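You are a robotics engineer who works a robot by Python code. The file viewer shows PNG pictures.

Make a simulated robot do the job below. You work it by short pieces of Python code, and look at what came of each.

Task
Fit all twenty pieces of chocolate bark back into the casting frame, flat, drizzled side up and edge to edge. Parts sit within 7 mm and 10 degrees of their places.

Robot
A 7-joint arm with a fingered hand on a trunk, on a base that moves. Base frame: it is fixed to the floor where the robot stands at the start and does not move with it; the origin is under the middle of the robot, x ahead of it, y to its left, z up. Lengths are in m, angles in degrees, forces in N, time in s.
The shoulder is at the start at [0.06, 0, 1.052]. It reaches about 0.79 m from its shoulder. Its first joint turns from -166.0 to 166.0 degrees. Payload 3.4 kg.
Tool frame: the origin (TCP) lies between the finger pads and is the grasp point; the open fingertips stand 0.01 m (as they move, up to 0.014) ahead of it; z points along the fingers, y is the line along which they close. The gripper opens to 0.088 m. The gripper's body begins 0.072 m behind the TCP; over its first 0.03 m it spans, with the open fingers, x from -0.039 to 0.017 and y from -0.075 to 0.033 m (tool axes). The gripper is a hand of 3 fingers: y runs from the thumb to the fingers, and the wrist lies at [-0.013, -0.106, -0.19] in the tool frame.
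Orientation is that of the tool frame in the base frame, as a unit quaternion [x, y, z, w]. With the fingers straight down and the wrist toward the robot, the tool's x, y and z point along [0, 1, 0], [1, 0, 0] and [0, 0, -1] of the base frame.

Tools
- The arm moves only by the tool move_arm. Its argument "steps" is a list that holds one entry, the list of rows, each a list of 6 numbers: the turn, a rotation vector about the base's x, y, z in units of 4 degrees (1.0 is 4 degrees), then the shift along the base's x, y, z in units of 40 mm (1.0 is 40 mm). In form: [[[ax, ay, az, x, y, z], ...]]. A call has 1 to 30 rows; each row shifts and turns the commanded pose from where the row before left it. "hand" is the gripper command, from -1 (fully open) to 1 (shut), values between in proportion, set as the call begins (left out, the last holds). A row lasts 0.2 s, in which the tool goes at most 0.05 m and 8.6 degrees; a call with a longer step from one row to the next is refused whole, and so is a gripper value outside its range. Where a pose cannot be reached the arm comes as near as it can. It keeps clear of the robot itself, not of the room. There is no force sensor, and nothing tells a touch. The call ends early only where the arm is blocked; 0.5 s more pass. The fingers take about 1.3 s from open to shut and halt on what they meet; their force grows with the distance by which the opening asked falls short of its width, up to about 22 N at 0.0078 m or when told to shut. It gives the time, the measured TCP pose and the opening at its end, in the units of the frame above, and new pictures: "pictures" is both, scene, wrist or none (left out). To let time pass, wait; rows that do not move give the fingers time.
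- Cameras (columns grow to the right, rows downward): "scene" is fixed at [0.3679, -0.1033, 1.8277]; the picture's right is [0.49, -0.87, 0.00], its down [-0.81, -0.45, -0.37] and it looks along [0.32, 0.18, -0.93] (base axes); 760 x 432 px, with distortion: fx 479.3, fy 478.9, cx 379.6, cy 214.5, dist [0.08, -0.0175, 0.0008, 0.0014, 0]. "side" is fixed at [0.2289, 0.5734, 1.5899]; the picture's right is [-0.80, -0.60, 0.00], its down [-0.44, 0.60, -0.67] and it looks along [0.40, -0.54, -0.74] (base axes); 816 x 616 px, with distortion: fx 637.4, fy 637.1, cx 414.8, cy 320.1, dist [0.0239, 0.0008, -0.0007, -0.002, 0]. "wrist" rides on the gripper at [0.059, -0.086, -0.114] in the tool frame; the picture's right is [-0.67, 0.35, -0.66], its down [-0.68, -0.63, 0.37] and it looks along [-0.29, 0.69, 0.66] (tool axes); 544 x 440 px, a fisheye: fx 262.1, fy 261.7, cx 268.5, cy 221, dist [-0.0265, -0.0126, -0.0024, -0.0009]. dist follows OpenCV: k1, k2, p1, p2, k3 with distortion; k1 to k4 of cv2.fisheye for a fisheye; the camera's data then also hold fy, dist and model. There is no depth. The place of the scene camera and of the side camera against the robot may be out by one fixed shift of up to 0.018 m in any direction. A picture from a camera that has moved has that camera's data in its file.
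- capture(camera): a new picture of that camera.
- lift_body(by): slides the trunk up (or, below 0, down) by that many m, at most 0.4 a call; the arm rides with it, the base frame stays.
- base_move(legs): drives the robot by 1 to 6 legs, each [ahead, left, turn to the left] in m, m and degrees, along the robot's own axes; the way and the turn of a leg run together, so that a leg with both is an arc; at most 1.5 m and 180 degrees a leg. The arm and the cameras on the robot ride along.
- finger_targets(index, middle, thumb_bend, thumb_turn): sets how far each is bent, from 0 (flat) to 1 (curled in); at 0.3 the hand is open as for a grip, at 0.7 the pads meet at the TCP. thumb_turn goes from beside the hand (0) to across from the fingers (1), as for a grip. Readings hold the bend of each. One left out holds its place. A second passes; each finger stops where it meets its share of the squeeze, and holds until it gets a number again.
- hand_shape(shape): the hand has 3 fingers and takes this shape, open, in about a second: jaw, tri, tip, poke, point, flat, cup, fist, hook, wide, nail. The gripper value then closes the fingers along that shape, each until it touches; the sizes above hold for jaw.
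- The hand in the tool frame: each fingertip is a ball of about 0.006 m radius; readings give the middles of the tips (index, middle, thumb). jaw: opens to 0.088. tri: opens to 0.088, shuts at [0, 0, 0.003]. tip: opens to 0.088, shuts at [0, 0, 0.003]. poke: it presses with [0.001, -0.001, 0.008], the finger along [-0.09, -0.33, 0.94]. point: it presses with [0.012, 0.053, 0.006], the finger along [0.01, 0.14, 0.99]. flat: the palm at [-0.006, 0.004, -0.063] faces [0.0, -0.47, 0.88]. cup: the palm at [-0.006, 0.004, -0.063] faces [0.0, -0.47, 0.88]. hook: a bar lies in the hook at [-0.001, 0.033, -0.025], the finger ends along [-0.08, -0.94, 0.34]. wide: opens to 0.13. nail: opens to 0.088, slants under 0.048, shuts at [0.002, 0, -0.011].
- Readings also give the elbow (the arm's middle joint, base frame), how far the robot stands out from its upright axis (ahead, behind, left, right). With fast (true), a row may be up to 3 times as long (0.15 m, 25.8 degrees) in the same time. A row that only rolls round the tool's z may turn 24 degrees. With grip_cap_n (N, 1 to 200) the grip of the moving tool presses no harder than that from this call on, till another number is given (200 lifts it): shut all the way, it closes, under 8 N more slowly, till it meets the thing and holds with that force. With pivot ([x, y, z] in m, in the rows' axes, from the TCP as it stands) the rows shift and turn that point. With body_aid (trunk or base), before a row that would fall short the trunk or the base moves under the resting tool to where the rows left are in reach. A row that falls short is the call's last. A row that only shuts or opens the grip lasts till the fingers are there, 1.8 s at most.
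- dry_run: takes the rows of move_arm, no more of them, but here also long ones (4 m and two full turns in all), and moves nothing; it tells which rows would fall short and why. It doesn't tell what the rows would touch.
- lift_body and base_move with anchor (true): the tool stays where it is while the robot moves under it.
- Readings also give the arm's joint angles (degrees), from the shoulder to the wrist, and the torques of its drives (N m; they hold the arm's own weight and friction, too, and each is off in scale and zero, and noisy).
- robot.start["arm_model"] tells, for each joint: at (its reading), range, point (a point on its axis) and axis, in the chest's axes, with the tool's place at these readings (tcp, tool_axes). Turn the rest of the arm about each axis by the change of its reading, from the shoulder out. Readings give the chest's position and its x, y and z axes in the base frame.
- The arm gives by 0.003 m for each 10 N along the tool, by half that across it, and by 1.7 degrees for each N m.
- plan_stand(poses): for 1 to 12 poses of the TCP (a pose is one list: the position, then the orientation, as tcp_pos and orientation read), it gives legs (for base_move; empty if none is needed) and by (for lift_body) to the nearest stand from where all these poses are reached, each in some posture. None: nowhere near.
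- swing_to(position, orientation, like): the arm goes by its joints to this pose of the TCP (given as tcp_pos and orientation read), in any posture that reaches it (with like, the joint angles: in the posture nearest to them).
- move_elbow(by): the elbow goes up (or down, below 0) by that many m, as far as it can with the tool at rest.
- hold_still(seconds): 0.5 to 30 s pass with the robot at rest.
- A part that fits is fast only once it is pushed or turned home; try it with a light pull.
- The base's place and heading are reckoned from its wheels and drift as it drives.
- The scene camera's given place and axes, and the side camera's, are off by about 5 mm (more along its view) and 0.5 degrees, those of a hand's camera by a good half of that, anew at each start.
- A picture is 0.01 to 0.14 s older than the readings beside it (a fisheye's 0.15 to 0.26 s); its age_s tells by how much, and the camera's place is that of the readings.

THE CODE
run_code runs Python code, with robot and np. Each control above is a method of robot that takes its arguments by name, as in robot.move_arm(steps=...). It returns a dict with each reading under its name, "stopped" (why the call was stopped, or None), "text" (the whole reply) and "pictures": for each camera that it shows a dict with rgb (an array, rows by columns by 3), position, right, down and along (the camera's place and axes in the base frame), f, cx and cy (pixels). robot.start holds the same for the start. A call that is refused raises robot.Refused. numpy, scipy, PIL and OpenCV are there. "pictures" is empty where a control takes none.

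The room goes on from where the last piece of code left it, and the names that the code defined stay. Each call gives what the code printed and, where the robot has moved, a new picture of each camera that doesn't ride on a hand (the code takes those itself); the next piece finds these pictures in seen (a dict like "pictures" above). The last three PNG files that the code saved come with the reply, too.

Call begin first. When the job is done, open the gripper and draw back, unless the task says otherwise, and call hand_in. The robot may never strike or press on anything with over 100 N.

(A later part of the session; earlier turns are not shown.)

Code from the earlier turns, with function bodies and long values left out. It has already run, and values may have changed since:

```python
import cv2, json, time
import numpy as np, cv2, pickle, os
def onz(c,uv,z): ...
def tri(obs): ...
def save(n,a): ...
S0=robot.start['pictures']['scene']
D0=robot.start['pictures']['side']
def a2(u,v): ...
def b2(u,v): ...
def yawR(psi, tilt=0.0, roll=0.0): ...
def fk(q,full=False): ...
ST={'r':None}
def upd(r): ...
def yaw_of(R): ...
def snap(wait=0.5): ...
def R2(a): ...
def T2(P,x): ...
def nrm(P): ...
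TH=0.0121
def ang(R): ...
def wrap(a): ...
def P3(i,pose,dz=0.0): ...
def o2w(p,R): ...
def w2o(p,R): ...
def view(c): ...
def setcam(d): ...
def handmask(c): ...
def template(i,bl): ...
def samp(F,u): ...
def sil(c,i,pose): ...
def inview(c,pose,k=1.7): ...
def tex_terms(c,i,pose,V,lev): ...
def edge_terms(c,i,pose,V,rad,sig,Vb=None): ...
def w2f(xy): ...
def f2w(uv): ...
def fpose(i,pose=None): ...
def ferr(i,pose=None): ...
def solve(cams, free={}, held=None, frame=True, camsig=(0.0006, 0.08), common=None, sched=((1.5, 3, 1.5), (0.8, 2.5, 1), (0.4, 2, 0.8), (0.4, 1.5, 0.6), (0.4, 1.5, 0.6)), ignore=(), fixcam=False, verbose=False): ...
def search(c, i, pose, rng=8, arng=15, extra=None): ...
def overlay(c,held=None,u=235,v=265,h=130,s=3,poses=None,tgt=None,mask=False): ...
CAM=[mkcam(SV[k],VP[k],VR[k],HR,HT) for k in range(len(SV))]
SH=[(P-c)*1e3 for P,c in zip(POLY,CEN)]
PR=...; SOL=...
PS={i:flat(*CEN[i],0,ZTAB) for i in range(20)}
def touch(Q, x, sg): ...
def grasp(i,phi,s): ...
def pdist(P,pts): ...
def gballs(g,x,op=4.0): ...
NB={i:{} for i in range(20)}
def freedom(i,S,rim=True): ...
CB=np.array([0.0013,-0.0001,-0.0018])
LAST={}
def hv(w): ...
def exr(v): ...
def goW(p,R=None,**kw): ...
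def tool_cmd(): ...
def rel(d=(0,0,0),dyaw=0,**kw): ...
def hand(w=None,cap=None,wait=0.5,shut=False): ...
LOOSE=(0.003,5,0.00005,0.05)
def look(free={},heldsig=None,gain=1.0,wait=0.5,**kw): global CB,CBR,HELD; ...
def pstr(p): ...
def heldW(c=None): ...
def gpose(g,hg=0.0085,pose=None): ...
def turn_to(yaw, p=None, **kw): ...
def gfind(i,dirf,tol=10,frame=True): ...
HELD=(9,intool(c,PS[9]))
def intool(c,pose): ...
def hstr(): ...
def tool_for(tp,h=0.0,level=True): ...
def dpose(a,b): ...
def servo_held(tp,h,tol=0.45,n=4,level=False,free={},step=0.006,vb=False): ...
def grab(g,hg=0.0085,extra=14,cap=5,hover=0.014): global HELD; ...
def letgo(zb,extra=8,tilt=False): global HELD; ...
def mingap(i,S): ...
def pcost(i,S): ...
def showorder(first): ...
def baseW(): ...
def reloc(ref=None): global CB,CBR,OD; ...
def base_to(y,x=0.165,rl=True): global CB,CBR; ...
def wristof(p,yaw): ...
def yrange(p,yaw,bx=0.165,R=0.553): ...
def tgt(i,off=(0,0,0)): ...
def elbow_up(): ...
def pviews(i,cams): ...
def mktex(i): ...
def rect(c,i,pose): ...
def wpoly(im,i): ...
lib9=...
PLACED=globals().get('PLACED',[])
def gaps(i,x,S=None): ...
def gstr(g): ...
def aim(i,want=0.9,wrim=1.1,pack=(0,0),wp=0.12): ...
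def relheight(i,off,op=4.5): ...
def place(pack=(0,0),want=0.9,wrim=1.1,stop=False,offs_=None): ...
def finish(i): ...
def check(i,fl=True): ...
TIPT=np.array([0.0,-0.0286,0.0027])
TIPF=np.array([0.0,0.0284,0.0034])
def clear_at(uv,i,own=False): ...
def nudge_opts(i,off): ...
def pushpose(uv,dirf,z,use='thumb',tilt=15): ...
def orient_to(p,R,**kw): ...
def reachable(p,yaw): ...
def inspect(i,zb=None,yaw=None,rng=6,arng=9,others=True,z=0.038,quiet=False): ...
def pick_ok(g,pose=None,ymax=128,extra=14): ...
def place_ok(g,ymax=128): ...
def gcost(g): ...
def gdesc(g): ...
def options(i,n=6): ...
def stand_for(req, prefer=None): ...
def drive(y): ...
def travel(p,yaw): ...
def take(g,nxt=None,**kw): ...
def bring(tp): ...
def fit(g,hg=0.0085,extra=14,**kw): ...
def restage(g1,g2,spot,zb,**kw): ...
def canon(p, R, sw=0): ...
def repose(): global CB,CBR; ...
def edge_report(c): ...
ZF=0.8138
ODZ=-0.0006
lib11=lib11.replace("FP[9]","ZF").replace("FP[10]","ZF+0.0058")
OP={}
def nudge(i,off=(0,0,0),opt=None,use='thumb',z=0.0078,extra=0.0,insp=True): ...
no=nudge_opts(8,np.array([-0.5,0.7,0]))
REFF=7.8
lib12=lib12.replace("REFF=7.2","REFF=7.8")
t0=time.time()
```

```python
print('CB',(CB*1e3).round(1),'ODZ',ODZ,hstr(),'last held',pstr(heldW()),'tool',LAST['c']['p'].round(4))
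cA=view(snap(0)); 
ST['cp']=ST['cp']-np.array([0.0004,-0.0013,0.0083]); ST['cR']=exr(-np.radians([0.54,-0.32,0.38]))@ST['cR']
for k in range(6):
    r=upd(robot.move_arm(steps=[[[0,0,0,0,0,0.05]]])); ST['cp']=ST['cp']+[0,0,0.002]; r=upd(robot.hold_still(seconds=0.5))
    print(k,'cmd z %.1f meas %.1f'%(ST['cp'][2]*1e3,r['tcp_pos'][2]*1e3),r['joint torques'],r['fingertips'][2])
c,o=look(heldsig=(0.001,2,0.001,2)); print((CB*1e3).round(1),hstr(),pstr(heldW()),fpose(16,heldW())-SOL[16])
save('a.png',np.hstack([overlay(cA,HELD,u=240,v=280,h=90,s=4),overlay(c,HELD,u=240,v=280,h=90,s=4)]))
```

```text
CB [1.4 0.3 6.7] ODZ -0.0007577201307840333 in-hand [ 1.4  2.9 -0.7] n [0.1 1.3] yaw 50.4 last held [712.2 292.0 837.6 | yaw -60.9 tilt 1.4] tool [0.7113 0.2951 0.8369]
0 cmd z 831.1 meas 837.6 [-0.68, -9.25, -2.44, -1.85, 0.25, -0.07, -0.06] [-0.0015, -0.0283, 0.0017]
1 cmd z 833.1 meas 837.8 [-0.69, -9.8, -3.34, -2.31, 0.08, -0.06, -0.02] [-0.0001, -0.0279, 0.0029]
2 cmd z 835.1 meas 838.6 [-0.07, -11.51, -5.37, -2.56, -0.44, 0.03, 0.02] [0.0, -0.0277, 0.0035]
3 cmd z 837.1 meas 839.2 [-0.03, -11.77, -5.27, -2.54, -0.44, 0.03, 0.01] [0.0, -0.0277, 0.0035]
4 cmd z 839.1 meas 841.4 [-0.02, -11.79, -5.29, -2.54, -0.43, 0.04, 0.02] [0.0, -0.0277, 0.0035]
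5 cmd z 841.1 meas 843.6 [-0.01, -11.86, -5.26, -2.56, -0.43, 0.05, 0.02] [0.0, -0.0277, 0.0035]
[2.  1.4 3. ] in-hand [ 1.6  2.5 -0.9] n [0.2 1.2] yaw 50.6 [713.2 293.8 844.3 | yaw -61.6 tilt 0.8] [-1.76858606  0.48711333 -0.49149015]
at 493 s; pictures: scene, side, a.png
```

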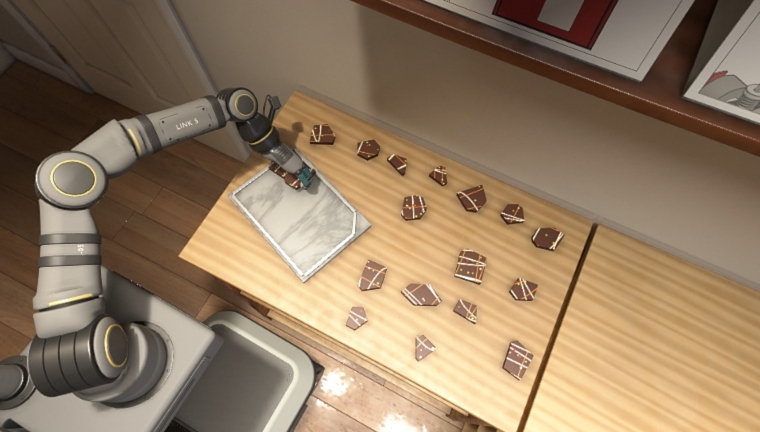

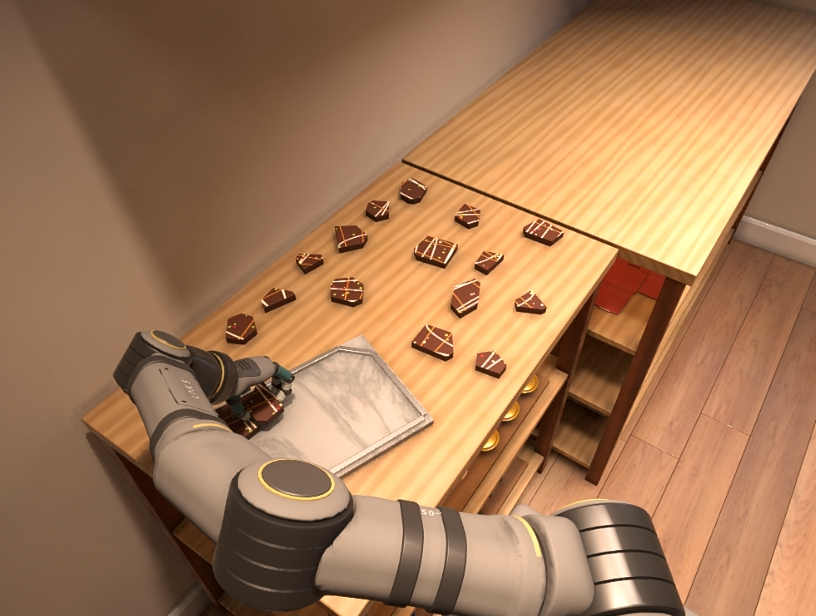

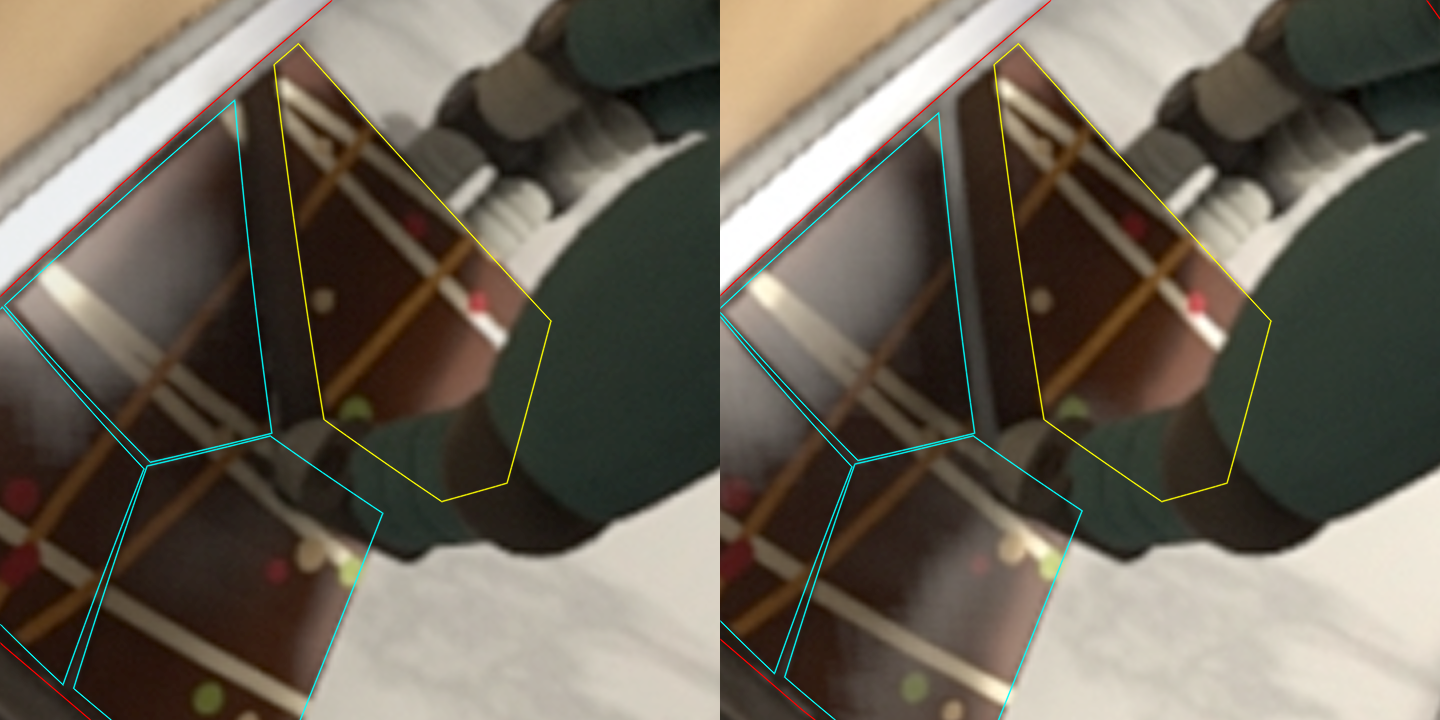

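```python
lib9=lib9.replace("""        if vb: print('  servo',e.round(2))""","""        if vb: print('  servo',e.round(2))
        if k>0 and e[2]>0.8 and ez>0.8: print('z does not follow: contact?',round(ez,1),round(e[2],1)); break
        ez=e[2]""")
exec(lib9)
tp=tgt(16,(21,-2.5,0)); servo_held(tp,0.018,tol=9,n=1); servo_held(tp,0.006,tol=9,n=1); print(servo_held(tp,0.0022,tol=0.8,n=2,step=0.002),ST['r']['joint torques'])
letgo(ZF); rel([0,0,0.015],step=0.006); goW(np.r_[tool_cmd()[0][:2],0.85]); print(ferr(16).round(1))
def touchdown(xy,R,z0,zs,n=10,dz=0.0008):
    goW(np.r_[xy,zs+0.03],R); goW(np.r_[xy,z0+0.002],R,step=0.008); look(); goW(np.r_[xy,z0],R); look(); t0=np.array(ST['r']['joint torques']); f0=np.array(ST['r']['fingertips']); out=[]; tq=[]
    for k in range(n):
        rel([0,0,-dz],check=False); c,o=look(gain=0); t=np.array(ST['r']['joint torques'])
        q=np.array(ST['r']['joint angles']); pp,RR,pts,axs=fk(q,True); Jz=np.cross(axs,pp-pts)[:,2]; F=-(Jz@(t-t0))/(Jz@Jz)
        out.append('%.1f/%.1f/%.1fN'%((tool_cmd()[0][2]-zs)*1e3,(c['p'][2]-zs)*1e3,F))
        if abs(F)>4.5: break
    print(' '.join(out),'tips',(f0*1e3).round(1)[:,2],(np.array(ST['r']['fingertips'])*1e3).round(1)[:,2]); rel([0,0,0.02],step=0.008)
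xy=f2w([160,80]); hand(44); travel(xy,-90)
touchdown(xy,yawR(-90),ZF+0.0155,ZF)
for tl in (-8,8):
    R=yawR(-90,tl); tip=TIPT if tl<0 else TIPF; dzt=(R@tip)[2]; print('tilt',tl,'tip centre is %.1f below TCP'%(-dzt*1e3))
    touchdown(xy,R,ZF+0.012-dzt,ZF-dzt)
```

```text
[ 0.5027916   0.86907256  0.14636702 -0.12674051] [-0.02, -11.48, -5.42, -2.47, -0.41, 0.01, 0.01]
letgo 16 shift (tool xy) [-0.7  1.6] dz -2.3 dyaw 0.9 [(0.9, 0.64)] [702.6 272.6 825.9 | yaw -60.3 tilt 0.0]
[21.7 -2.8  0.8]
14.4/14.8/0.1N 13.6/13.5/-0.1N 12.7/13.5/0.3N 11.8/12.5/-0.1N 10.9/12.4/0.0N 10.2/10.8/-0.0N 9.4/9.7/0.1N 8.5/9.7/0.1N 7.7/9.3/2.3N 7.0/9.0/6.6N tips [2.6 3.7 3. ] [2.6 2.7 2.9]
tilt -8 tip centre is 6.7 below TCP
11.5/11.0/0.0N 10.7/11.1/-0.1N 9.8/10.1/0.0N 9.0/8.8/-0.1N 8.1/8.8/0.0N 7.3/8.6/1.0N 6.4/8.4/0.1N 5.7/6.4/2.5N 4.9/6.4/4.6N tips [2.6 2.7 2.9] [2.6 2.7 2.9]
tilt 8 tip centre is 7.3 below TCP
11.2/12.1/0.1N 10.5/10.7/-0.2N 9.7/9.4/-0.4N 8.9/8.0/-0.2N 8.1/7.8/0.0N 7.3/6.5/-0.2N 6.6/6.6/-0.3N 5.8/5.9/3.7N 5.0/5.9/3.6N 4.2/5.8/7.2N tips [2.6 2.7 2.9] [4.  2.7 2.9]
at 548 s; pictures: scene, side
```

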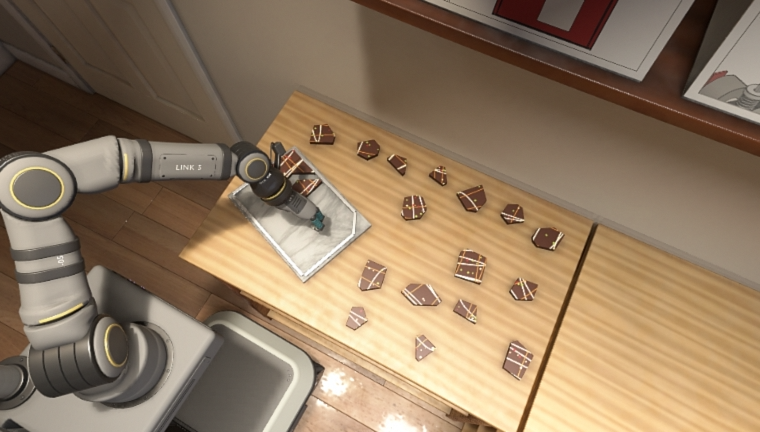

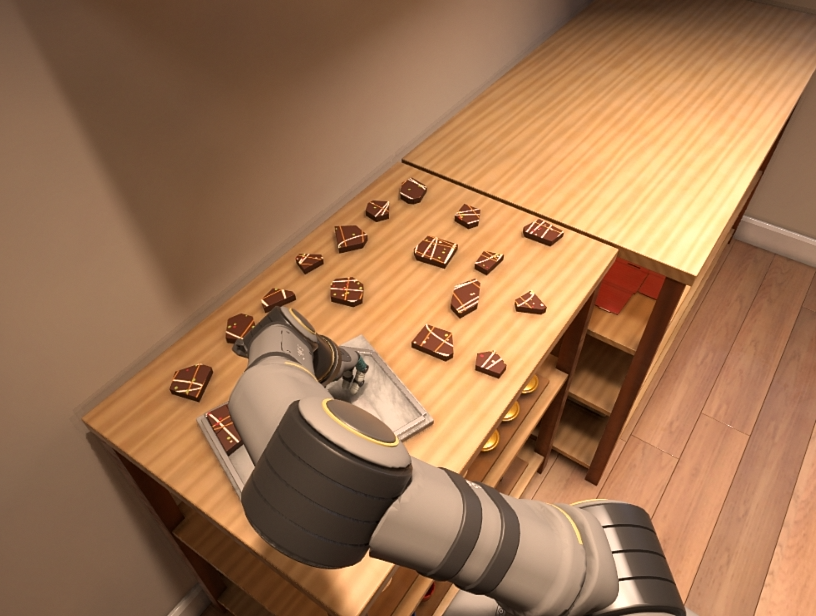

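```python
o=solve([cA],held=(16,HELD_:=(np.array([0.0014,0.0029,-0.0007]),yawR(0)@np.eye(3)),(1,1,1,1))) if False else None
o=solve([cA],ignore=(16,)); tb=cA['p']+cA['R']@np.array([-0.0008,-0.0277,0.0025]); print('thumb was at',w2f(tb[:2]).round(1),'z',tb[2].round(4),'dist to 8',pdist(T2(SH[8],fpose(8)),w2f(tb[:2])),'to 18',pdist(T2(SH[18],fpose(18)),w2f(tb[:2])))
R=yawR(-100,-12); off_=R@TIPT
for uv in (w2f(tb[:2]),T2(np.zeros((1,2)),fpose(8))[0]+[4,6]):
    xy=f2w(uv)-off_[:2]; goW(np.r_[tool_cmd()[0][:2],0.865]); goW(np.r_[xy,0.865],R); ST['yaw']=-100
    touchdown(xy,R,ZF+TH+0.0105-off_[2],ZF+TH-off_[2],dz=0.0006)
goW(np.r_[tool_cmd()[0][:2],0.865])
```

```text
thumb was at [ 44.9 126.6] z 0.8343 dist to 8 [-4.36268709] to 18 [7.67231945]
9.1/9.7/0.1N 8.5/9.7/-0.1N 7.8/8.7/-0.1N 7.1/8.4/1.8N 6.4/8.3/1.1N 5.9/8.1/3.0N 5.3/8.1/3.3N 4.7/8.5/6.3N tips [3.9 2.7 2.9] [3.9 2.7 3. ]
10.0/10.1/0.2N 9.4/9.7/-0.3N 8.8/9.0/0.1N 8.2/9.0/0.3N 7.6/8.1/1.5N 7.0/7.8/2.2N 6.4/8.4/3.9N 5.7/7.6/4.1N 5.1/8.0/7.3N tips [3.9 2.7 2.4] [3.9 2.7 2.3]
at 578 s; pictures: scene, side
```

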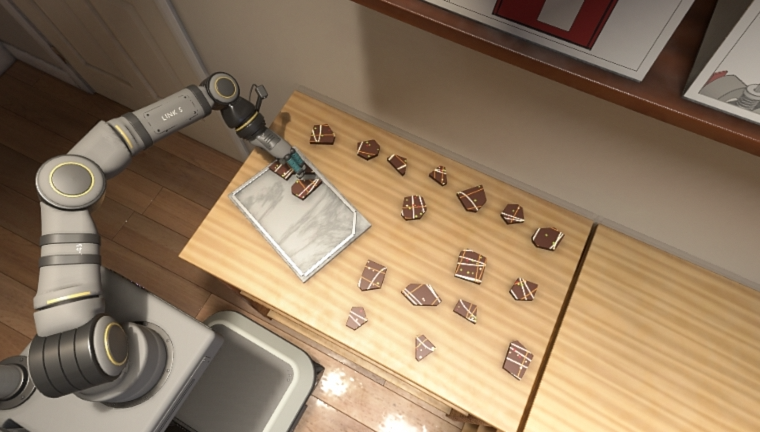

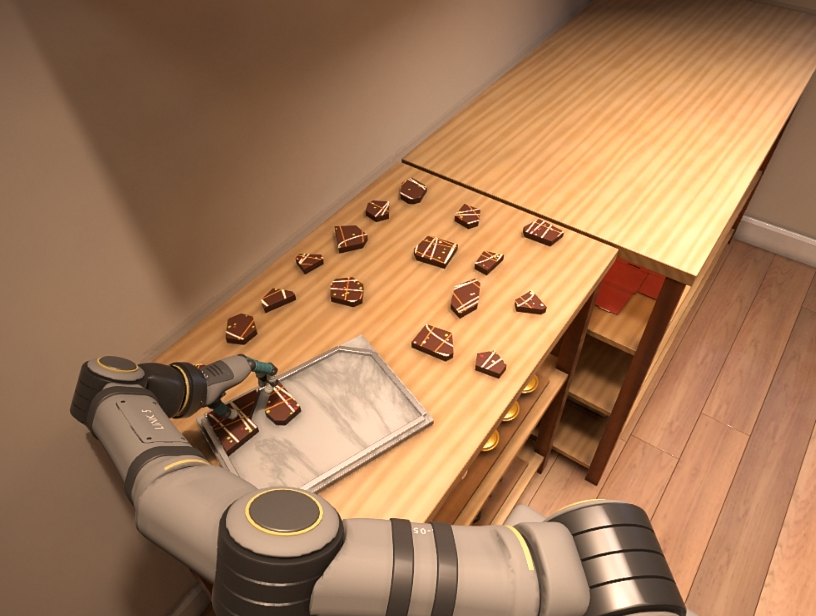

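```python
def touch2(uv,R,tip,zs,start=10.5):
    off_=R@tip; xy=f2w(uv)-off_[:2]; z0=zs+start/1e3-off_[2]
    goW(np.r_[tool_cmd()[0][:2],0.865]); goW(np.r_[xy,0.865],R); goW(np.r_[xy,z0+0.002],R,step=0.008); look(); goW(np.r_[xy,z0],R); look(); t0=np.array(ST['r']['joint torques']); out=[]
    for k in range(12):
        rel([0,0,-0.0006],check=False); c,o=look(gain=0); t=np.array(ST['r']['joint torques'])
        pp,RR,pts,axs=fk(np.array(ST['r']['joint angles']),True); Jz=np.cross(axs,pp-pts)[:,2]; F=-(Jz@(t-t0))/(Jz@Jz)
        if F>0.8: out.append('vis %.1f odo %.1f %.1fN'%((c['p']+c['R']@tip)[2]*1e3,(c['op'][2]+c['tp'][2])*500+(c['R']@tip)[2]*1e3,F))
        if F>3.5: break
    print(np.round(uv),' | '.join(out),np.round(np.array(ST['r']['fingertips'])[:,2]*1e3,1)); rel([0,0,0.02],step=0.008)
R=yawR(-100,-12)
touch2(fpose(16)[:2]+[-8,-3],R,TIPT,ZF+TH); touch2([110,70],R,TIPT,ZF)
R=yawR(-100,12)
touch2(fpose(16)[:2]+[-8,-3],R,TIPF,ZF+TH); touch2([140,70],R,TIPF,ZF)
goW(np.r_[tool_cmd()[0][:2],0.865])
```

```text
[ 89. 127.] vis 834.7 odo 835.4 4.1N [3.9 2.7 3.6]
[110  70] vis 820.2 odo 822.1 2.4N | vis 820.1 odo 820.8 1.8N | vis 820.1 odo 821.1 2.7N | vis 820.0 odo 821.0 3.7N [3.9 2.7 2.3]
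[ 89. 127.] vis 833.9 odo 834.2 1.5N | vis 833.8 odo 834.4 2.8N | vis 833.8 odo 834.3 2.6N | vis 833.8 odo 834.4 3.8N [3.3 2.7 3.1]
[140  70] vis 819.5 odo 820.5 1.1N | vis 819.4 odo 819.8 3.1N | vis 819.9 odo 820.2 4.8N [3.9 3.  3.1]
at 638 s; pictures: scene, side
```

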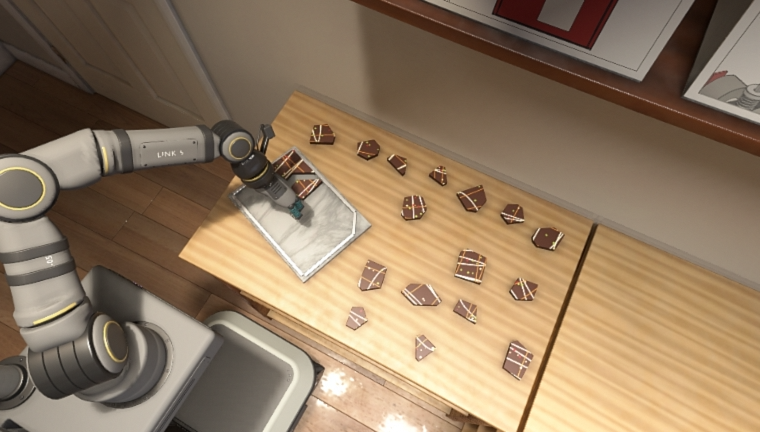

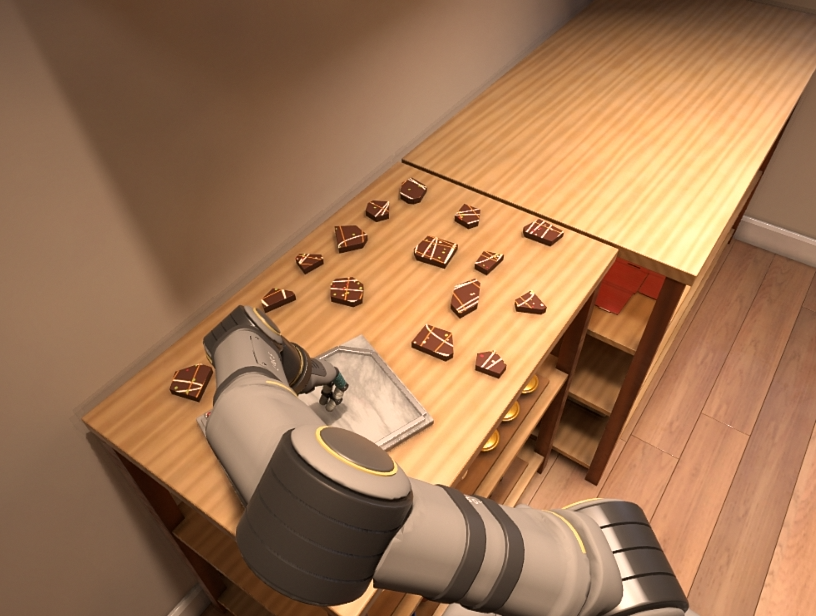

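```python
lib15=r'''
ZTOP=ZF+0.0137
def tq0(): ST['t0']=np.array(ST['r']['joint torques'])
def force():
    pp,RR,pts,axs=fk(np.array(ST['r']['joint angles']),True); Jv=np.cross(axs,pp-pts); d=np.array(ST['r']['joint torques'])-ST['t0']
    return -np.linalg.solve(Jv.T@Jv+1e-3*np.eye(3),Jv.T@d)   # force of the world on the hand
def shove(i,k,off=(0,0,0),rf=6.0,lat=0.0,tilt=20,insp=True,path=None,fmax=3.5):
    # two fingertips push edge k; they ride with the piece along a straight line to its goal
    xt=SOL[i]+np.array(off,float); x0=fpose(i); x0[2]=xt[2]+wrap(x0[2]-xt[2]); P=SH[i]; n=nrm(P)[k]; a,b=P[k],P[(k+1)%len(P)]; L=np.linalg.norm(b-a); t=(b-a)/L
    d=xt[:2]-x0[:2]; db=(d/np.linalg.norm(d))@R2(x0[2]) if np.linalg.norm(d)>4 else -n
    hit=-db*((a@n)/(-db@n)); s=float(np.clip((hit-a)@t+lat,min(L/2,10),max(L/2,L-10))); cb=a+t*s
    def at(x,back=0,dz=0):
        nw=R2(x[2])@n; return pushpose(T2(cb[None],x)[0]+nw*(rf+back),np.degrees(np.arctan2(-nw[1],-nw[0])),ZF+0.0085+dz,'fingers',tilt)
    hand(44,wait=0); p,R=at(x0,4,0.04); y=yaw_of(R); drive(stand_for([(p,y)]) or baseW()[1]); travel(p,y)
    goW(p,R); goW(*at(x0,4,0.016)); look({i:LOOSE}); x0=fpose(i); x0[2]=xt[2]+wrap(x0[2]-xt[2])
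    goW(*at(x0,3.5,0.0015),step=0.005); look(); goW(*at(x0,2.5),step=0.005); look(); tq0()
    D=np.linalg.norm(xt[:2]-x0[:2]); nT=R2(xt[2])@n; log=[]
    def obs(xg):
        PS[i]=tgt(i,xg-SOL[i]); c=view(snap()); PS[i],sc=search(c,i,PS[i],4,6); c,o=look({i:LOOSE},wait=0)
        e=(T2(cb[None],fpose(i))[0]-T2(cb[None],xt)[0])@nT; sb=(w2f((c['p']+c['R']@TIPF)[:2])-T2(cb[None],fpose(i))[0])@nT
        F=force(); log.append('%s r%.1f F%.1f'%(ferr(i).round(1),sb,np.linalg.norm(F[:2]))); return e,sb,F
    for rem in [r for r in (12,4) if r<D-3]+[1.5]*(D>2.2):
        x=xt+(x0-xt)*rem/D; x[2]=xt[2]+(x0[2]-xt[2])*max(0,rem-4)/D; goW(*at(x),step=0.002); e,sb,F=obs(x)
        if np.linalg.norm(F[:2])>fmax: break
        if e<rem+3: rf=float(np.clip(sb,4.5,8))
    else:
        for it in range(3):
            goW(*at(xt),step=0.001,check=False); e,sb,F=obs(xt)
            if e<0.4 or np.linalg.norm(F[:2])>fmax: break
            rf=float(np.clip(sb,4.5,8))
    goW(*at(xt,4+max(e,0)),step=0.003,check=False); goW(*at(xt,4+max(e,0),0.02),step=0.008,check=False); goW(*at(xt,4+max(e,0),0.04),check=False)
    print('shove',i,' | '.join(log))
    if i not in PLACED: PLACED.append(i)
    if insp: inspect(i)
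def edge_to(i,j): return [e for a,e,b,f in PR if a==i and b==j][0]
'''
exec(lib15); open('lib15.py','w').write(lib15)
inspect(16,others=False,quiet=True); print(ferr(16).round(1))
shove(16,edge_to(16,12),(-0.6,0.5,0))
```

```text
[22.3 -2.2  1. ]
Traceback (most recent call last):
  File "code60", line 40, in <module>
    shove(16,edge_to(16,12),(-0.6,0.5,0))
    ~~~~~^^^^^^^^^^^^^^^^^^^^^^^^^^^^^^^^
TypeError: can't multiply sequence by non-int of type 'numpy.bool'
at 647 s; pictures: scene, side
```

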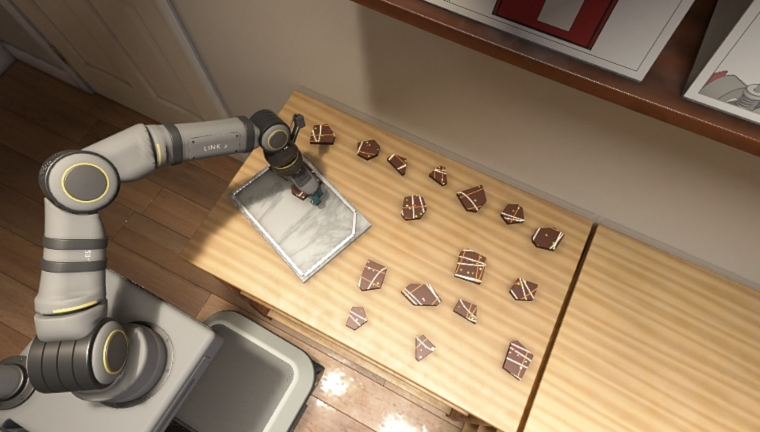

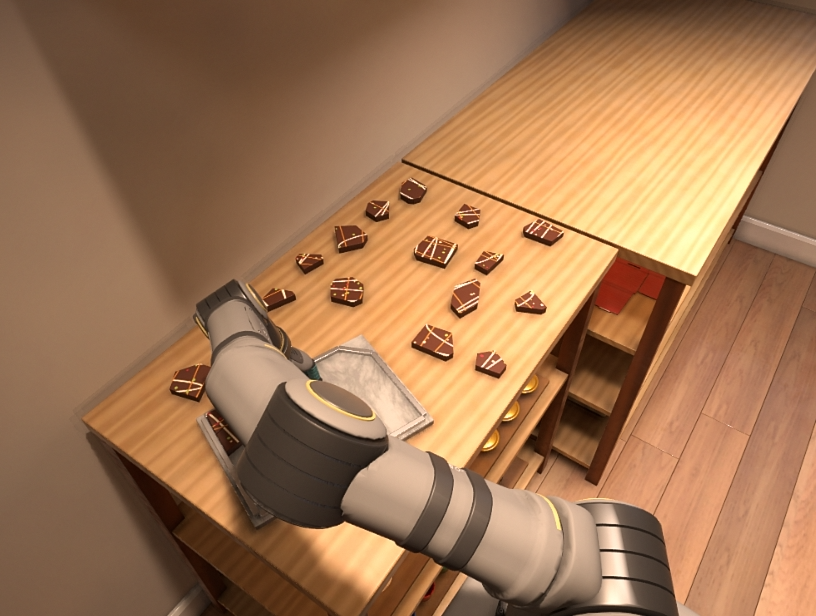

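```python
lib15=lib15.replace("[1.5]*(D>2.2)","[1.5]*int(D>2.2)"); exec(lib15); open('lib15.py','w').write(lib15)
rel([0,0,0.03],step=0.008)
shove(16,edge_to(16,12),(-0.6,0.5,0))
```

```text
shove 16 [14.5 -2.2 -0.1] r4.6 F0.3 | [ 3.3 -2.5 -1. ] r5.0 F1.7 | [ 1.  -1.8 -0.7] r4.5 F0.7 | [ 0.3 -2.  -0.9] r4.5 F0.5 | [-1.  -1.  -0.5] r4.7 F0.6
INSPECT 16 s 0.66 [(0.97, 1.0)] dz -1.2 tilt 1.4 err [-0.6 -1.8 -0.1] {18: 1.3, 8: 0.5, 'r3': 3.8} nbrs {9: [0.3, 0.8, -1.5], 18: [0.2, -0.1, -0.7], 8: [-0.8, 1.2, 0.2]}
at 669 s; pictures: scene, side, a.png
```

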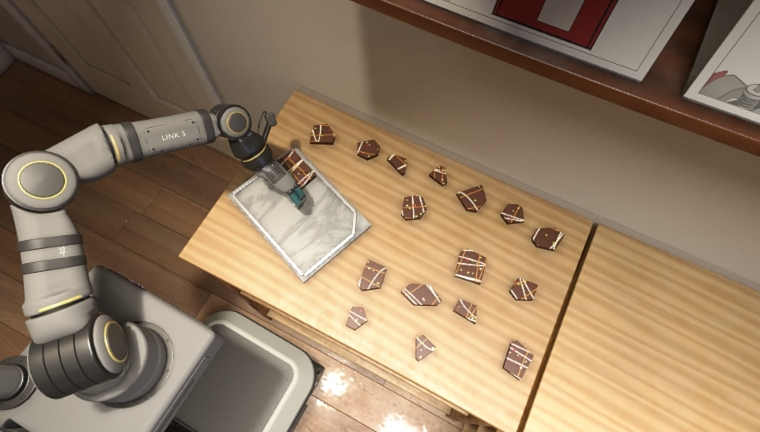

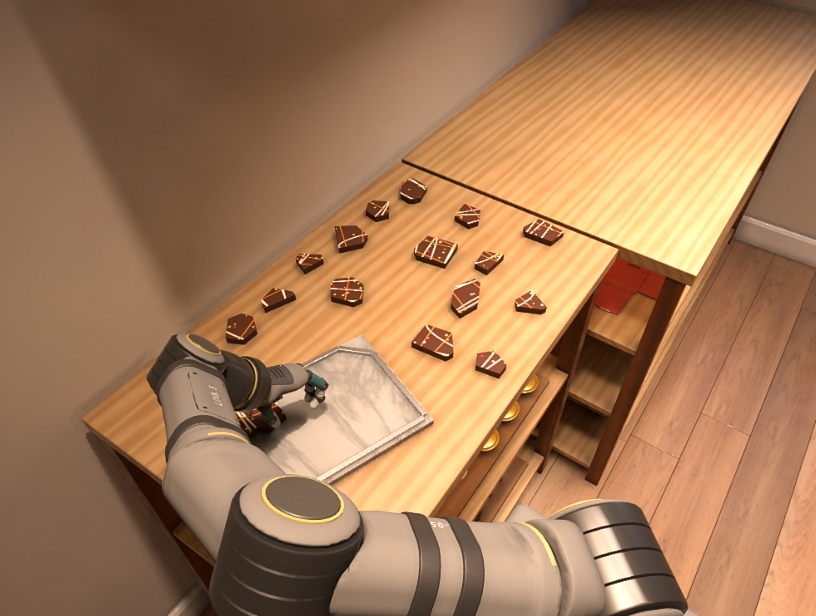

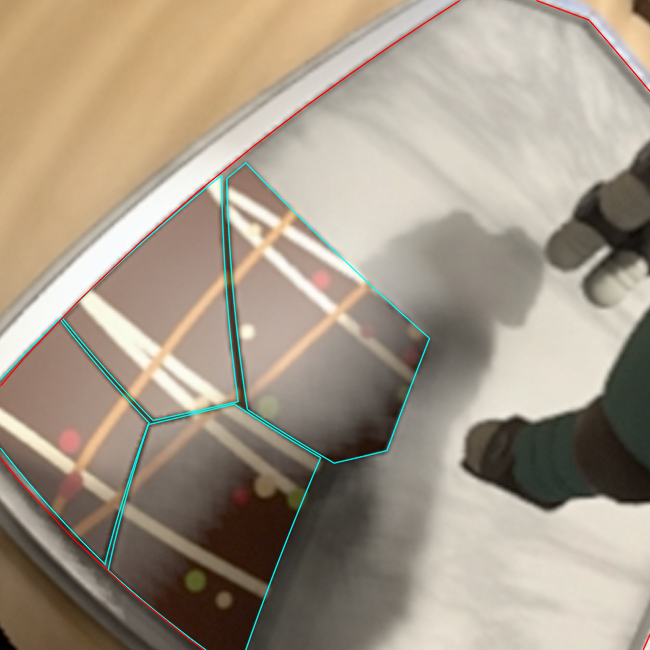

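```python
lib15=lib15.replace("rf=6.0","rf=4.7").replace("4.5,8)","4.0,7)"); exec(lib15)
k=edge_to(16,7); no=[o for o in nudge_opts(16,np.array([-0.3,0.5,0])) if o[1]==k]; print([(round(o[0],1),round(float(o[2]),2)) for o in no])
o_=min(no,key=lambda o:abs(o[2]-0.45)); nudge(16,(-0.3,0.5,0),opt=o_)
for i in (15,12): print('piece',i); OP[i]=options(i,4)
```

```text
[(2.2, 0.89), (2.2, 0.8), (2.2, 0.71), (2.2, 0.63), (2.2, 0.54), (2.2, 0.46), (2.2, 0.37), (2.2, 0.29), (2.2, 0.2), (2.2, 0.11)]
nudge 16 edge 3 t 0.46 dir 105 e 2.2 [0.2]
INSPECT 16 s 0.94 [(0.98, 1.0)] dz -0.1 tilt 0.6 err [-1.6  0.4 -0.1] {18: -0.1, 8: 0.4, 'r3': 1.6} nbrs {9: [-0.3, 1.4, -1.8], 18: [-0.5, 0.4, -0.6], 8: [-1.3, 1.7, -0.0]}
piece 15
0 dir 175 phi 168 s 0 q 7 w 59 a [4, 4, 5] mg [19, 4, 20] blk [] c 2.5 | pick None place (67, -0.108, 0.603)
1 dir 355 phi 348 s 0 q 7 w 59 a [-5, -5, -4] mg [13, 12, 12] blk [] c 2.6 | pick (-12, -0.782, 0.195) place (-113, 0.182, 0.722)
2 dir 275 phi 268 s 0 q 10 w 44 a [-3, -3, -7] mg [15, 26, 23] blk [8] c 7.0 | pick (-92, -0.619, 0.225) place None
3 dir 99 phi 92 s 0 q 10 w 44 a [3, 3, 7] mg [21, 17, 21] blk [8] c 7.0 | pick (92, -0.808, -0.01) place (-9, -0.079, 0.784)
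piece 12
0 dir 5 phi 280 s 0 q 3 w 47 a [2, 2, 2] mg [20, 10, 29] blk [16] c 5.1 | pick (-80, -0.298, 0.571) place (-103, 0.106, 0.605)
1 dir 185 phi 100 s -4 q 5 w 47 a [-2, -2, -2] mg [26, 21, 22] blk [16] c 5.1 | pick (100, -0.44, 0.306) place (77, -0.143, 0.427)
2 dir 273 phi 188 s -8 q 23 w 64 a [29, -28, 3] mg [7, 4, 14] blk [] c 14.9 | pick None place None
3 dir 77 phi 352 s 6 q 25 w 66 a [13, 13, 12] mg [18, 12, 6] blk [] c 18.0 | pick (-8, -0.442, 0.53) place (-31, -0.096, 0.699)
at 689 s; pictures: scene, side, a.png
```

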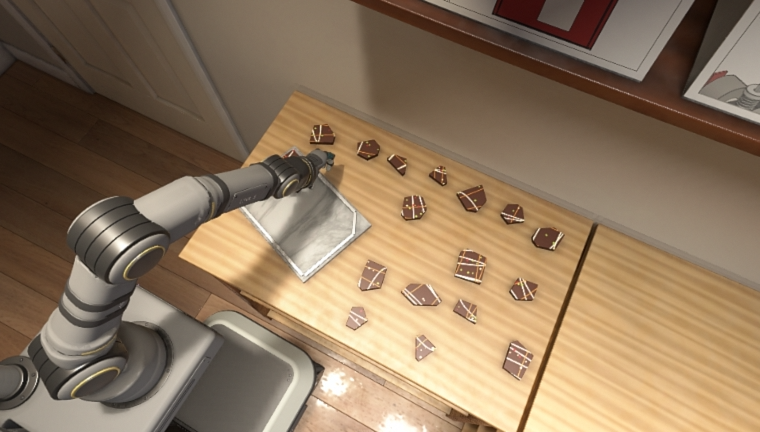

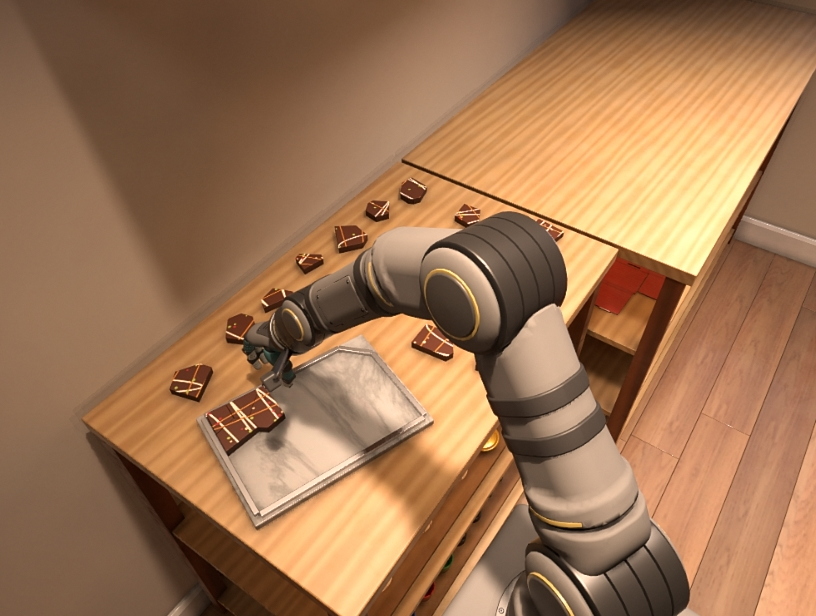

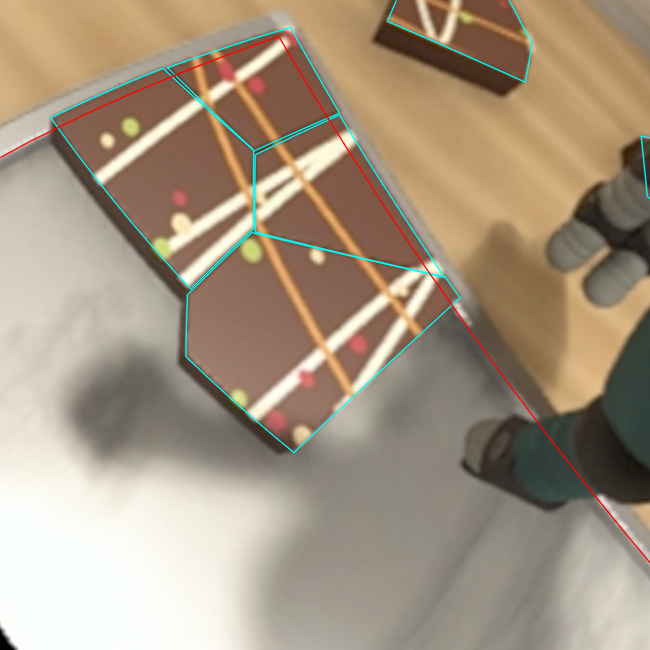

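```python
lib11=lib11.replace("ZF+TH+0.0003)","ZTOP+0.0002)").replace("B[:,2]=[0.003,0.003,0.0024]","B[:,2]=[0.003,0.003,0.0033]")
a_=lib11.index("def place("); b_=lib11.index("def finish(")
lib11=lib11[:a_]+r'''
def servo_in(tp,h,tol=0.45,n=4,step=0.002):
    for k in range(n):
        goW(*tool_for(tp,h,False),step=step,check=False); cb=CB.copy(); c,o=look(); F=force()
        e=dpose(heldW(),(tp[0]+[0,0,h],tp[1]))
        if F[2]>1.5 or np.linalg.norm(F[:2])>3.5:
            print('  touch F',F.round(1),'e',e.round(1)); CB[2]=cb[2]-(0.0005 if F[2]>1.5 else 0)
            if np.linalg.norm(F[:2])>3.5: CB[:2]=cb[:2]
            if e[2]>2.0 or np.linalg.norm(F)>7: return e,F
        if np.linalg.norm(e[:2])<tol and abs(e[3])<0.6+tol: break
    return e,F
def place(pack=(0,0),want=0.9,wrim=1.1,stop=False,offs_=None,appgap=2.2):
    i=HELD[0]; p,R=tool_for(tgt(i),0.035,False); turn_to(ST['yaw']+wrap(yaw_of(R)-ST['yaw']),p)
    near={j:(0.0006,1,0.00005,0.05) for j in PLACED if j in NB[i]}
    look(); servo_held(tgt(i),0.021,tol=1.5,n=1,free=near)
    fin=aim(i,want,wrim,pack) if offs_ is None else np.array(offs_,float); app=aim(i,appgap,appgap,fin[:2],wp=0.3); h,why=relheight(i,fin)
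    print('aim',fin.round(1),gstr(gaps(i,SOL[i]+fin)),'approach',app.round(1),'min gap %.1f'%min(list(gaps(i,SOL[i]+app).values())+[9]),'release %.1f (%s)'%(h*1e3,why))
    nbp=any(j in NB[i] for j in PLACED); h1=max(0.0168 if nbp else 0.009,h+0.002)
    e=servo_held(tgt(i,app),h1,tol=0.5,n=5); h0=HELD[1]; tq0(); ST['pl']=(fin,app,h)
    if stop: return
    lower(i,fin,app,h,h1)
def lower(i,fin,app,h,h1=0.0168):
    h0=HELD[1]
    for hh in [x for x in (h1-0.0048,) if x>h+0.0012]+[h]:
        e,F=servo_in(tgt(i,app),hh,tol=0.9,n=2,step=0.0025)
        dn=np.degrees(np.linalg.norm(HELD[1][1][:,2]-h0[1][:,2])); dp=(HELD[1][0]-h0[0])*1e3
        if dn>3 or np.linalg.norm(dp)>1.8 or (F[2]>1.5 and e[2]>2):
            rel([0,0,0.006],step=0.003); raise RuntimeError('touched something %s %s %s %.1f'%(e.round(1),F.round(1),dp.round(1),dn))
    print('down',e.round(1),'F',F.round(1),'slip',dp.round(1),'%.1f'%dn)
    e,F=servo_in(tgt(i,fin),h); print('final',e.round(1),F.round(1),gstr(gaps(i,fpose(i,heldW()))))
    finish(i)
'''+lib11[b_:]
exec(lib11); open('lib11.py','w').write(lib11)
t0=time.time(); fit(OP[12][1],hg=0.0105,pack=(-1.0,0.3),want=0.8); print(time.time()-t0,ST['r']['joint angles'])
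```

```text
reloc [[-1.1, 0.4], [-1.1, -0.4], [-0.4, -0.4]] OD [ 0.07 -2.89 -0.1 ] base [ 0.165  0.222 -0.5  ] dz -0.7 sd [0.17 0.17 0.14] {0: 0.91, 1: 0.87, 7: 0.66, 8: 0.94, 9: 0.98, 12: 0.91, 16: 0.99, 18: 0.99, 'fr': 216}
grab 12 err [-0.4  0.3  0.4] open 42.5 of 46.7 moved [-0.3  0.5 -0.6  0.1] in-hand [3.9 1.7 2. ] n [-0.6 -0.3] yaw -170.2 [(0.95, 0.6)]
aim [-1.   0.3  0. ] {16: 1.5, 'r3': 1.6} approach [-0.4 -0.2 -0.1] min gap 2.1 release 9.8 (16)
down [0.2 0.1 0.3 0.2] F [0.1 0.  0.1] slip [ 0.  -0.1 -0.1] 0.1
final [ 0.1  0.4 -0.4  0.1] [0.5 0.2 0.5] {18: 7.9, 16: 1.1, 'r3': 1.7}
letgo 12 shift (tool xy) [0.2 0.8] dz -11.8 dyaw -1.7 [(0.74, 0.78)] [708.4 252.7 823.4 | yaw -24.9 tilt 1.1]
INSPECT 12 s 0.92 [(0.96, 1.0)] dz -0.3 tilt 0.5 err [-0.7 -2.7 -1.7] {16: 1.2, 'r3': 4.0} nbrs {18: [-0.6, 0.1, -0.5], 16: [-1.9, 0.1, -0.1]}
83.22377634048462 [33.3, 67.8, 51.6, 64.2, -11.1, 56.9, -80.3]
at 727 s; pictures: scene, side, a.png
```

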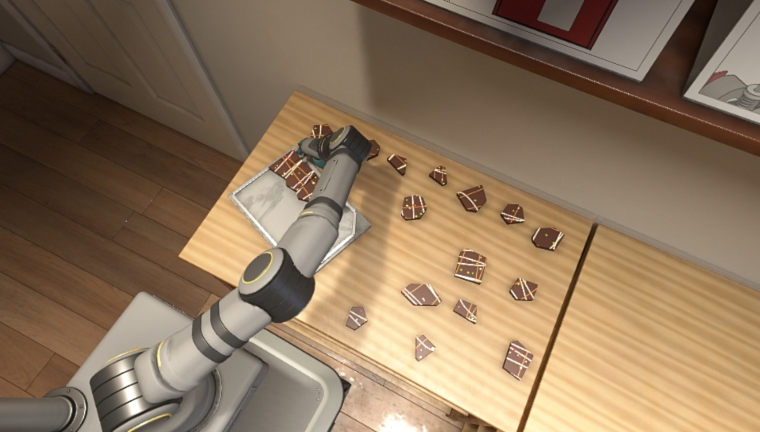

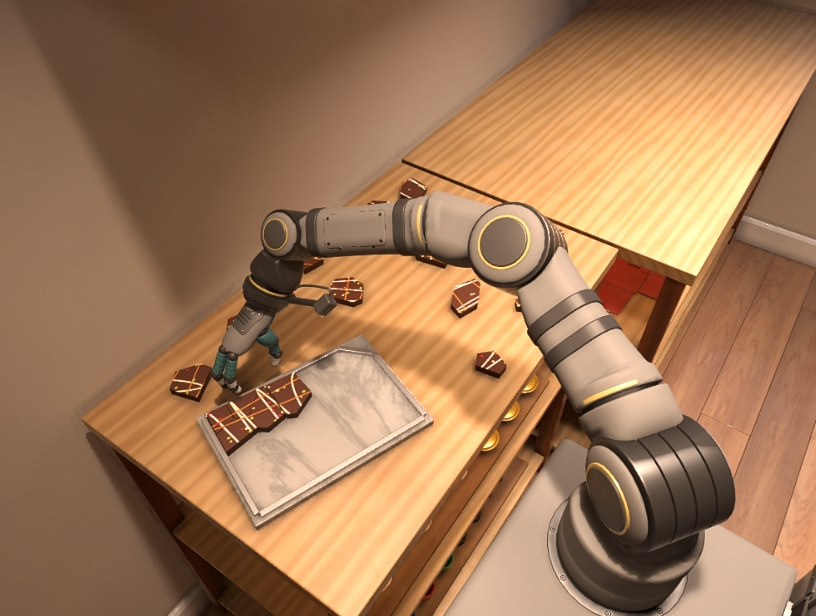

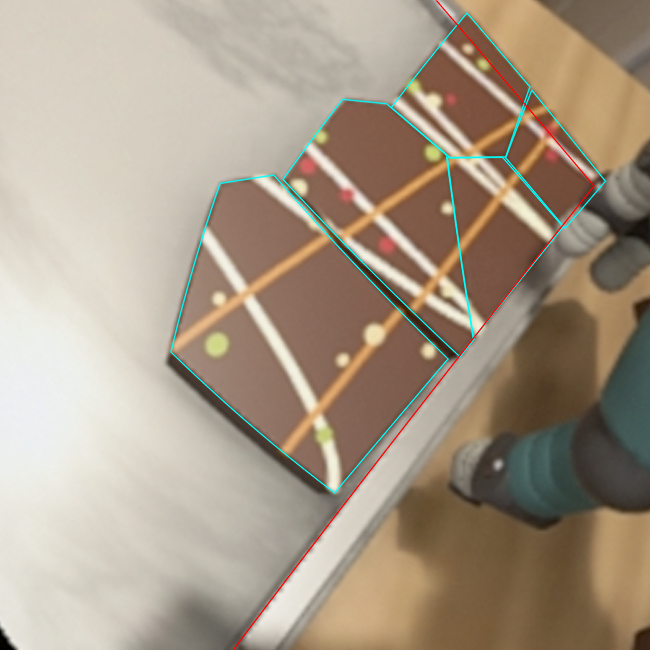

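```python
def nudge_at(i,j,t,off,**kw):
    k=edge_to(i,j); no=[o for o in nudge_opts(i,np.array(off,float)) if o[1]==k]; nudge(i,off,opt=min(no,key=lambda o:abs(o[2]-t)),**kw)
nudge_at(12,1,0.45,(-1.5,0.2,0))
for i in (15,4): print('piece',i); OP[i]=options(i,5)
```

```text
nudge 12 edge 1 t 0.43 dir 123 e 2.6 [0.2]
INSPECT 12 s 0.96 [(0.96, 1.0)] dz 0.0 tilt 0.3 err [-1.8 -1.  -2.5] {16: -0.3, 'r3': 2.0} nbrs {18: [-0.7, 0.4, -0.4], 16: [-1.8, 0.4, -0.0]}
piece 15
0 dir 175 phi 168 s 0 q 7 w 59 a [4, 4, 5] mg [19, 4, 20] blk [] c 2.5 | pick None place (67, -0.108, 0.603)
1 dir 355 phi 348 s 0 q 7 w 59 a [-5, -5, -4] mg [13, 12, 12] blk [] c 2.6 | pick (-12, -0.782, 0.195) place (-113, 0.182, 0.722)
2 dir 275 phi 268 s 0 q 10 w 44 a [-3, -3, -7] mg [15, 26, 23] blk [8] c 7.0 | pick (-92, -0.619, 0.225) place None
3 dir 99 phi 92 s 0 q 10 w 44 a [3, 3, 7] mg [21, 17, 21] blk [8] c 7.0 | pick (92, -0.808, -0.01) place (-9, -0.079, 0.784)
4 dir 79 phi 72 s -14 q 26 w 47 a [23, -26, -13] mg [8, 3, 17] blk [8, 16] c 22.0 | pick (72, -0.828, 0.011) place (-29, -0.053, 0.803)
piece 4
0 dir 357 phi 316 s 0 q 14 w 57 a [-6, -6, -10] mg [17, 8, 22] blk [12] c 9.4 | pick None place (-111, 0.058, 0.545)
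1 dir 177 phi 136 s 0 q 14 w 57 a [10, 10, 6] mg [16, 14, 15] blk [12] c 9.9 | pick None place (69, -0.234, 0.423)
2 dir 269 phi 228 s -4 q 19 w 53 a [29, -30, 0] mg [6, 4, 27] blk [] c 10.7 | pick None place None
3 dir 105 phi 64 s 0 q 23 w 52 a [-16, -16, -13] mg [14, 30, 13] blk [] c 15.7 | pick None place (-3, -0.226, 0.608)
4 dir 73 phi 32 s 2 q 25 w 56 a [16, 16, 14] mg [30, 18, 5] blk [] c 18.9 | pick None place (-35, -0.154, 0.659)
at 745 s; pictures: scene, side, a.png
```

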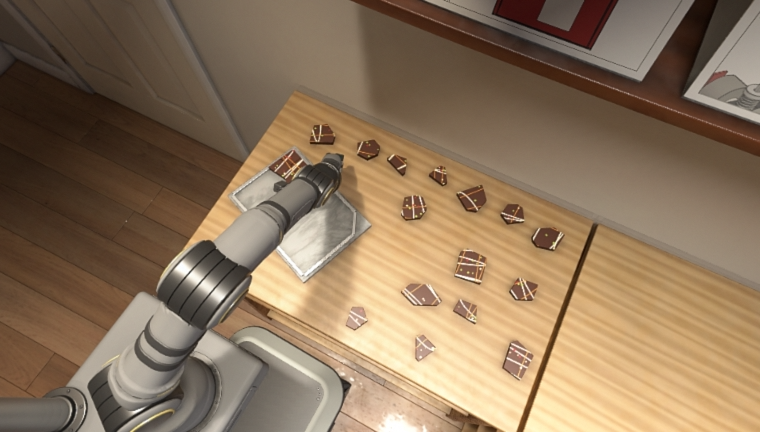

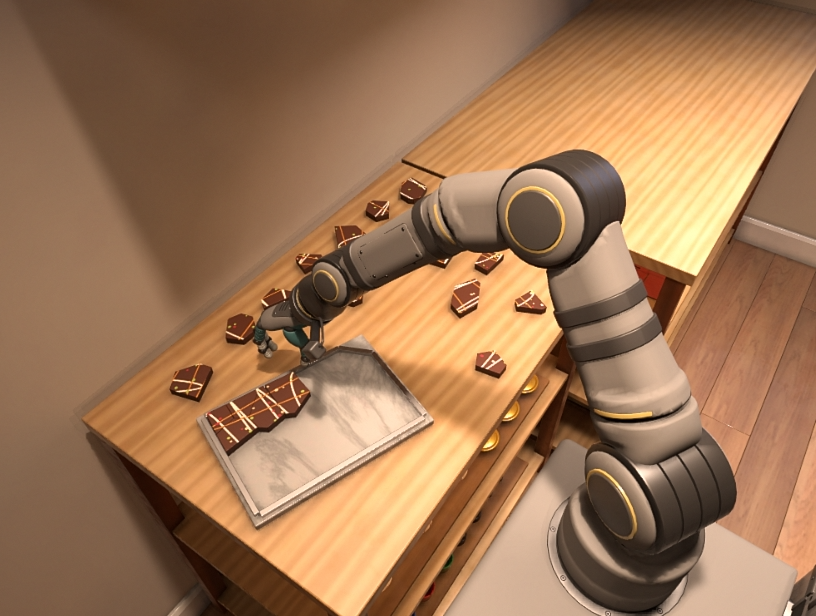

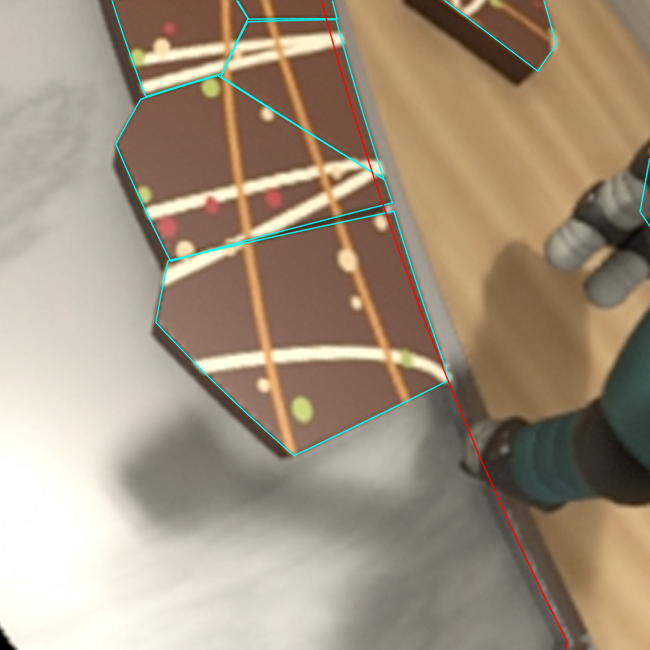

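```python
no=nudge_opts(12,np.array([-1.5,0.3,0])); print([(round(o[0],1),o[1],round(float(o[2]),2)) for o in no[:4]])
nudge(12,(-1.5,0.3,0))
print('shelf1',tri([(S0,a2(1047,1172)),(D0,b2(1370,715))]),'shelf2',tri([(S0,a2(985,1165)),(D0,b2(1290,985))]))
print('leg foot (side cam)',onz(D0,b2(1283,1035),0.0),onz(D0,b2(1462,1072),0.0),'left leg (scene cam)',onz(S0,a2(350,838),0.0))
print('top edge',onz(CAM[17],[[30,330],[60,180],[165,10]],0.801).round(3).tolist(), 'fixed cams say',onz(S0,[a2(30,615),a2(1090,1188)],0.813).round(3).tolist(),onz(D0,[b2(1530,320),b2(1000,1100)],0.813).round(3).tolist())
```

```text
[(1.5, 0, 0.75), (1.4, 0, 0.58), (1.4, 1, 0.91), (1.3, 0, 0.42)]
nudge 12 edge 0 t 0.75 dir 65 e 1.5 [0.6, -0.8]
INSPECT 12 s 0.47 [(0.87, 1.0)] dz -0.6 tilt 1.0 err [-0.6  1.1 -2. ] {16: 1.3, 'r3': 0.1} nbrs {18: [-0.5, 0.5, -0.7], 16: [-1.7, 0.5, -0.4]}
shelf1 (array([ 0.46483327, -0.31308275,  0.47110484]), [0.003989249334690239, 0.003989249334690217]) shelf2 (array([ 0.46710312, -0.31800192,  0.09860579]), [0.003947328453160878, 0.003947328453161048])
leg foot (side cam) [ 0.4680747  -0.32957441  0.        ] [ 0.32913401 -0.38998308  0.        ] left leg (scene cam) [0.42728325 0.40122245 0.        ]
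top edge [[0.453, -0.057, 0.801], [0.452, 0.053, 0.801], [0.437, 0.42, 0.801]] fixed cams say [[0.421, 0.427, 0.813], [0.442, -0.285, 0.813]] [[0.455, -0.349, 0.813], [0.425, 0.228, 0.813]]
at 764 s; pictures: scene, side, a.png
```

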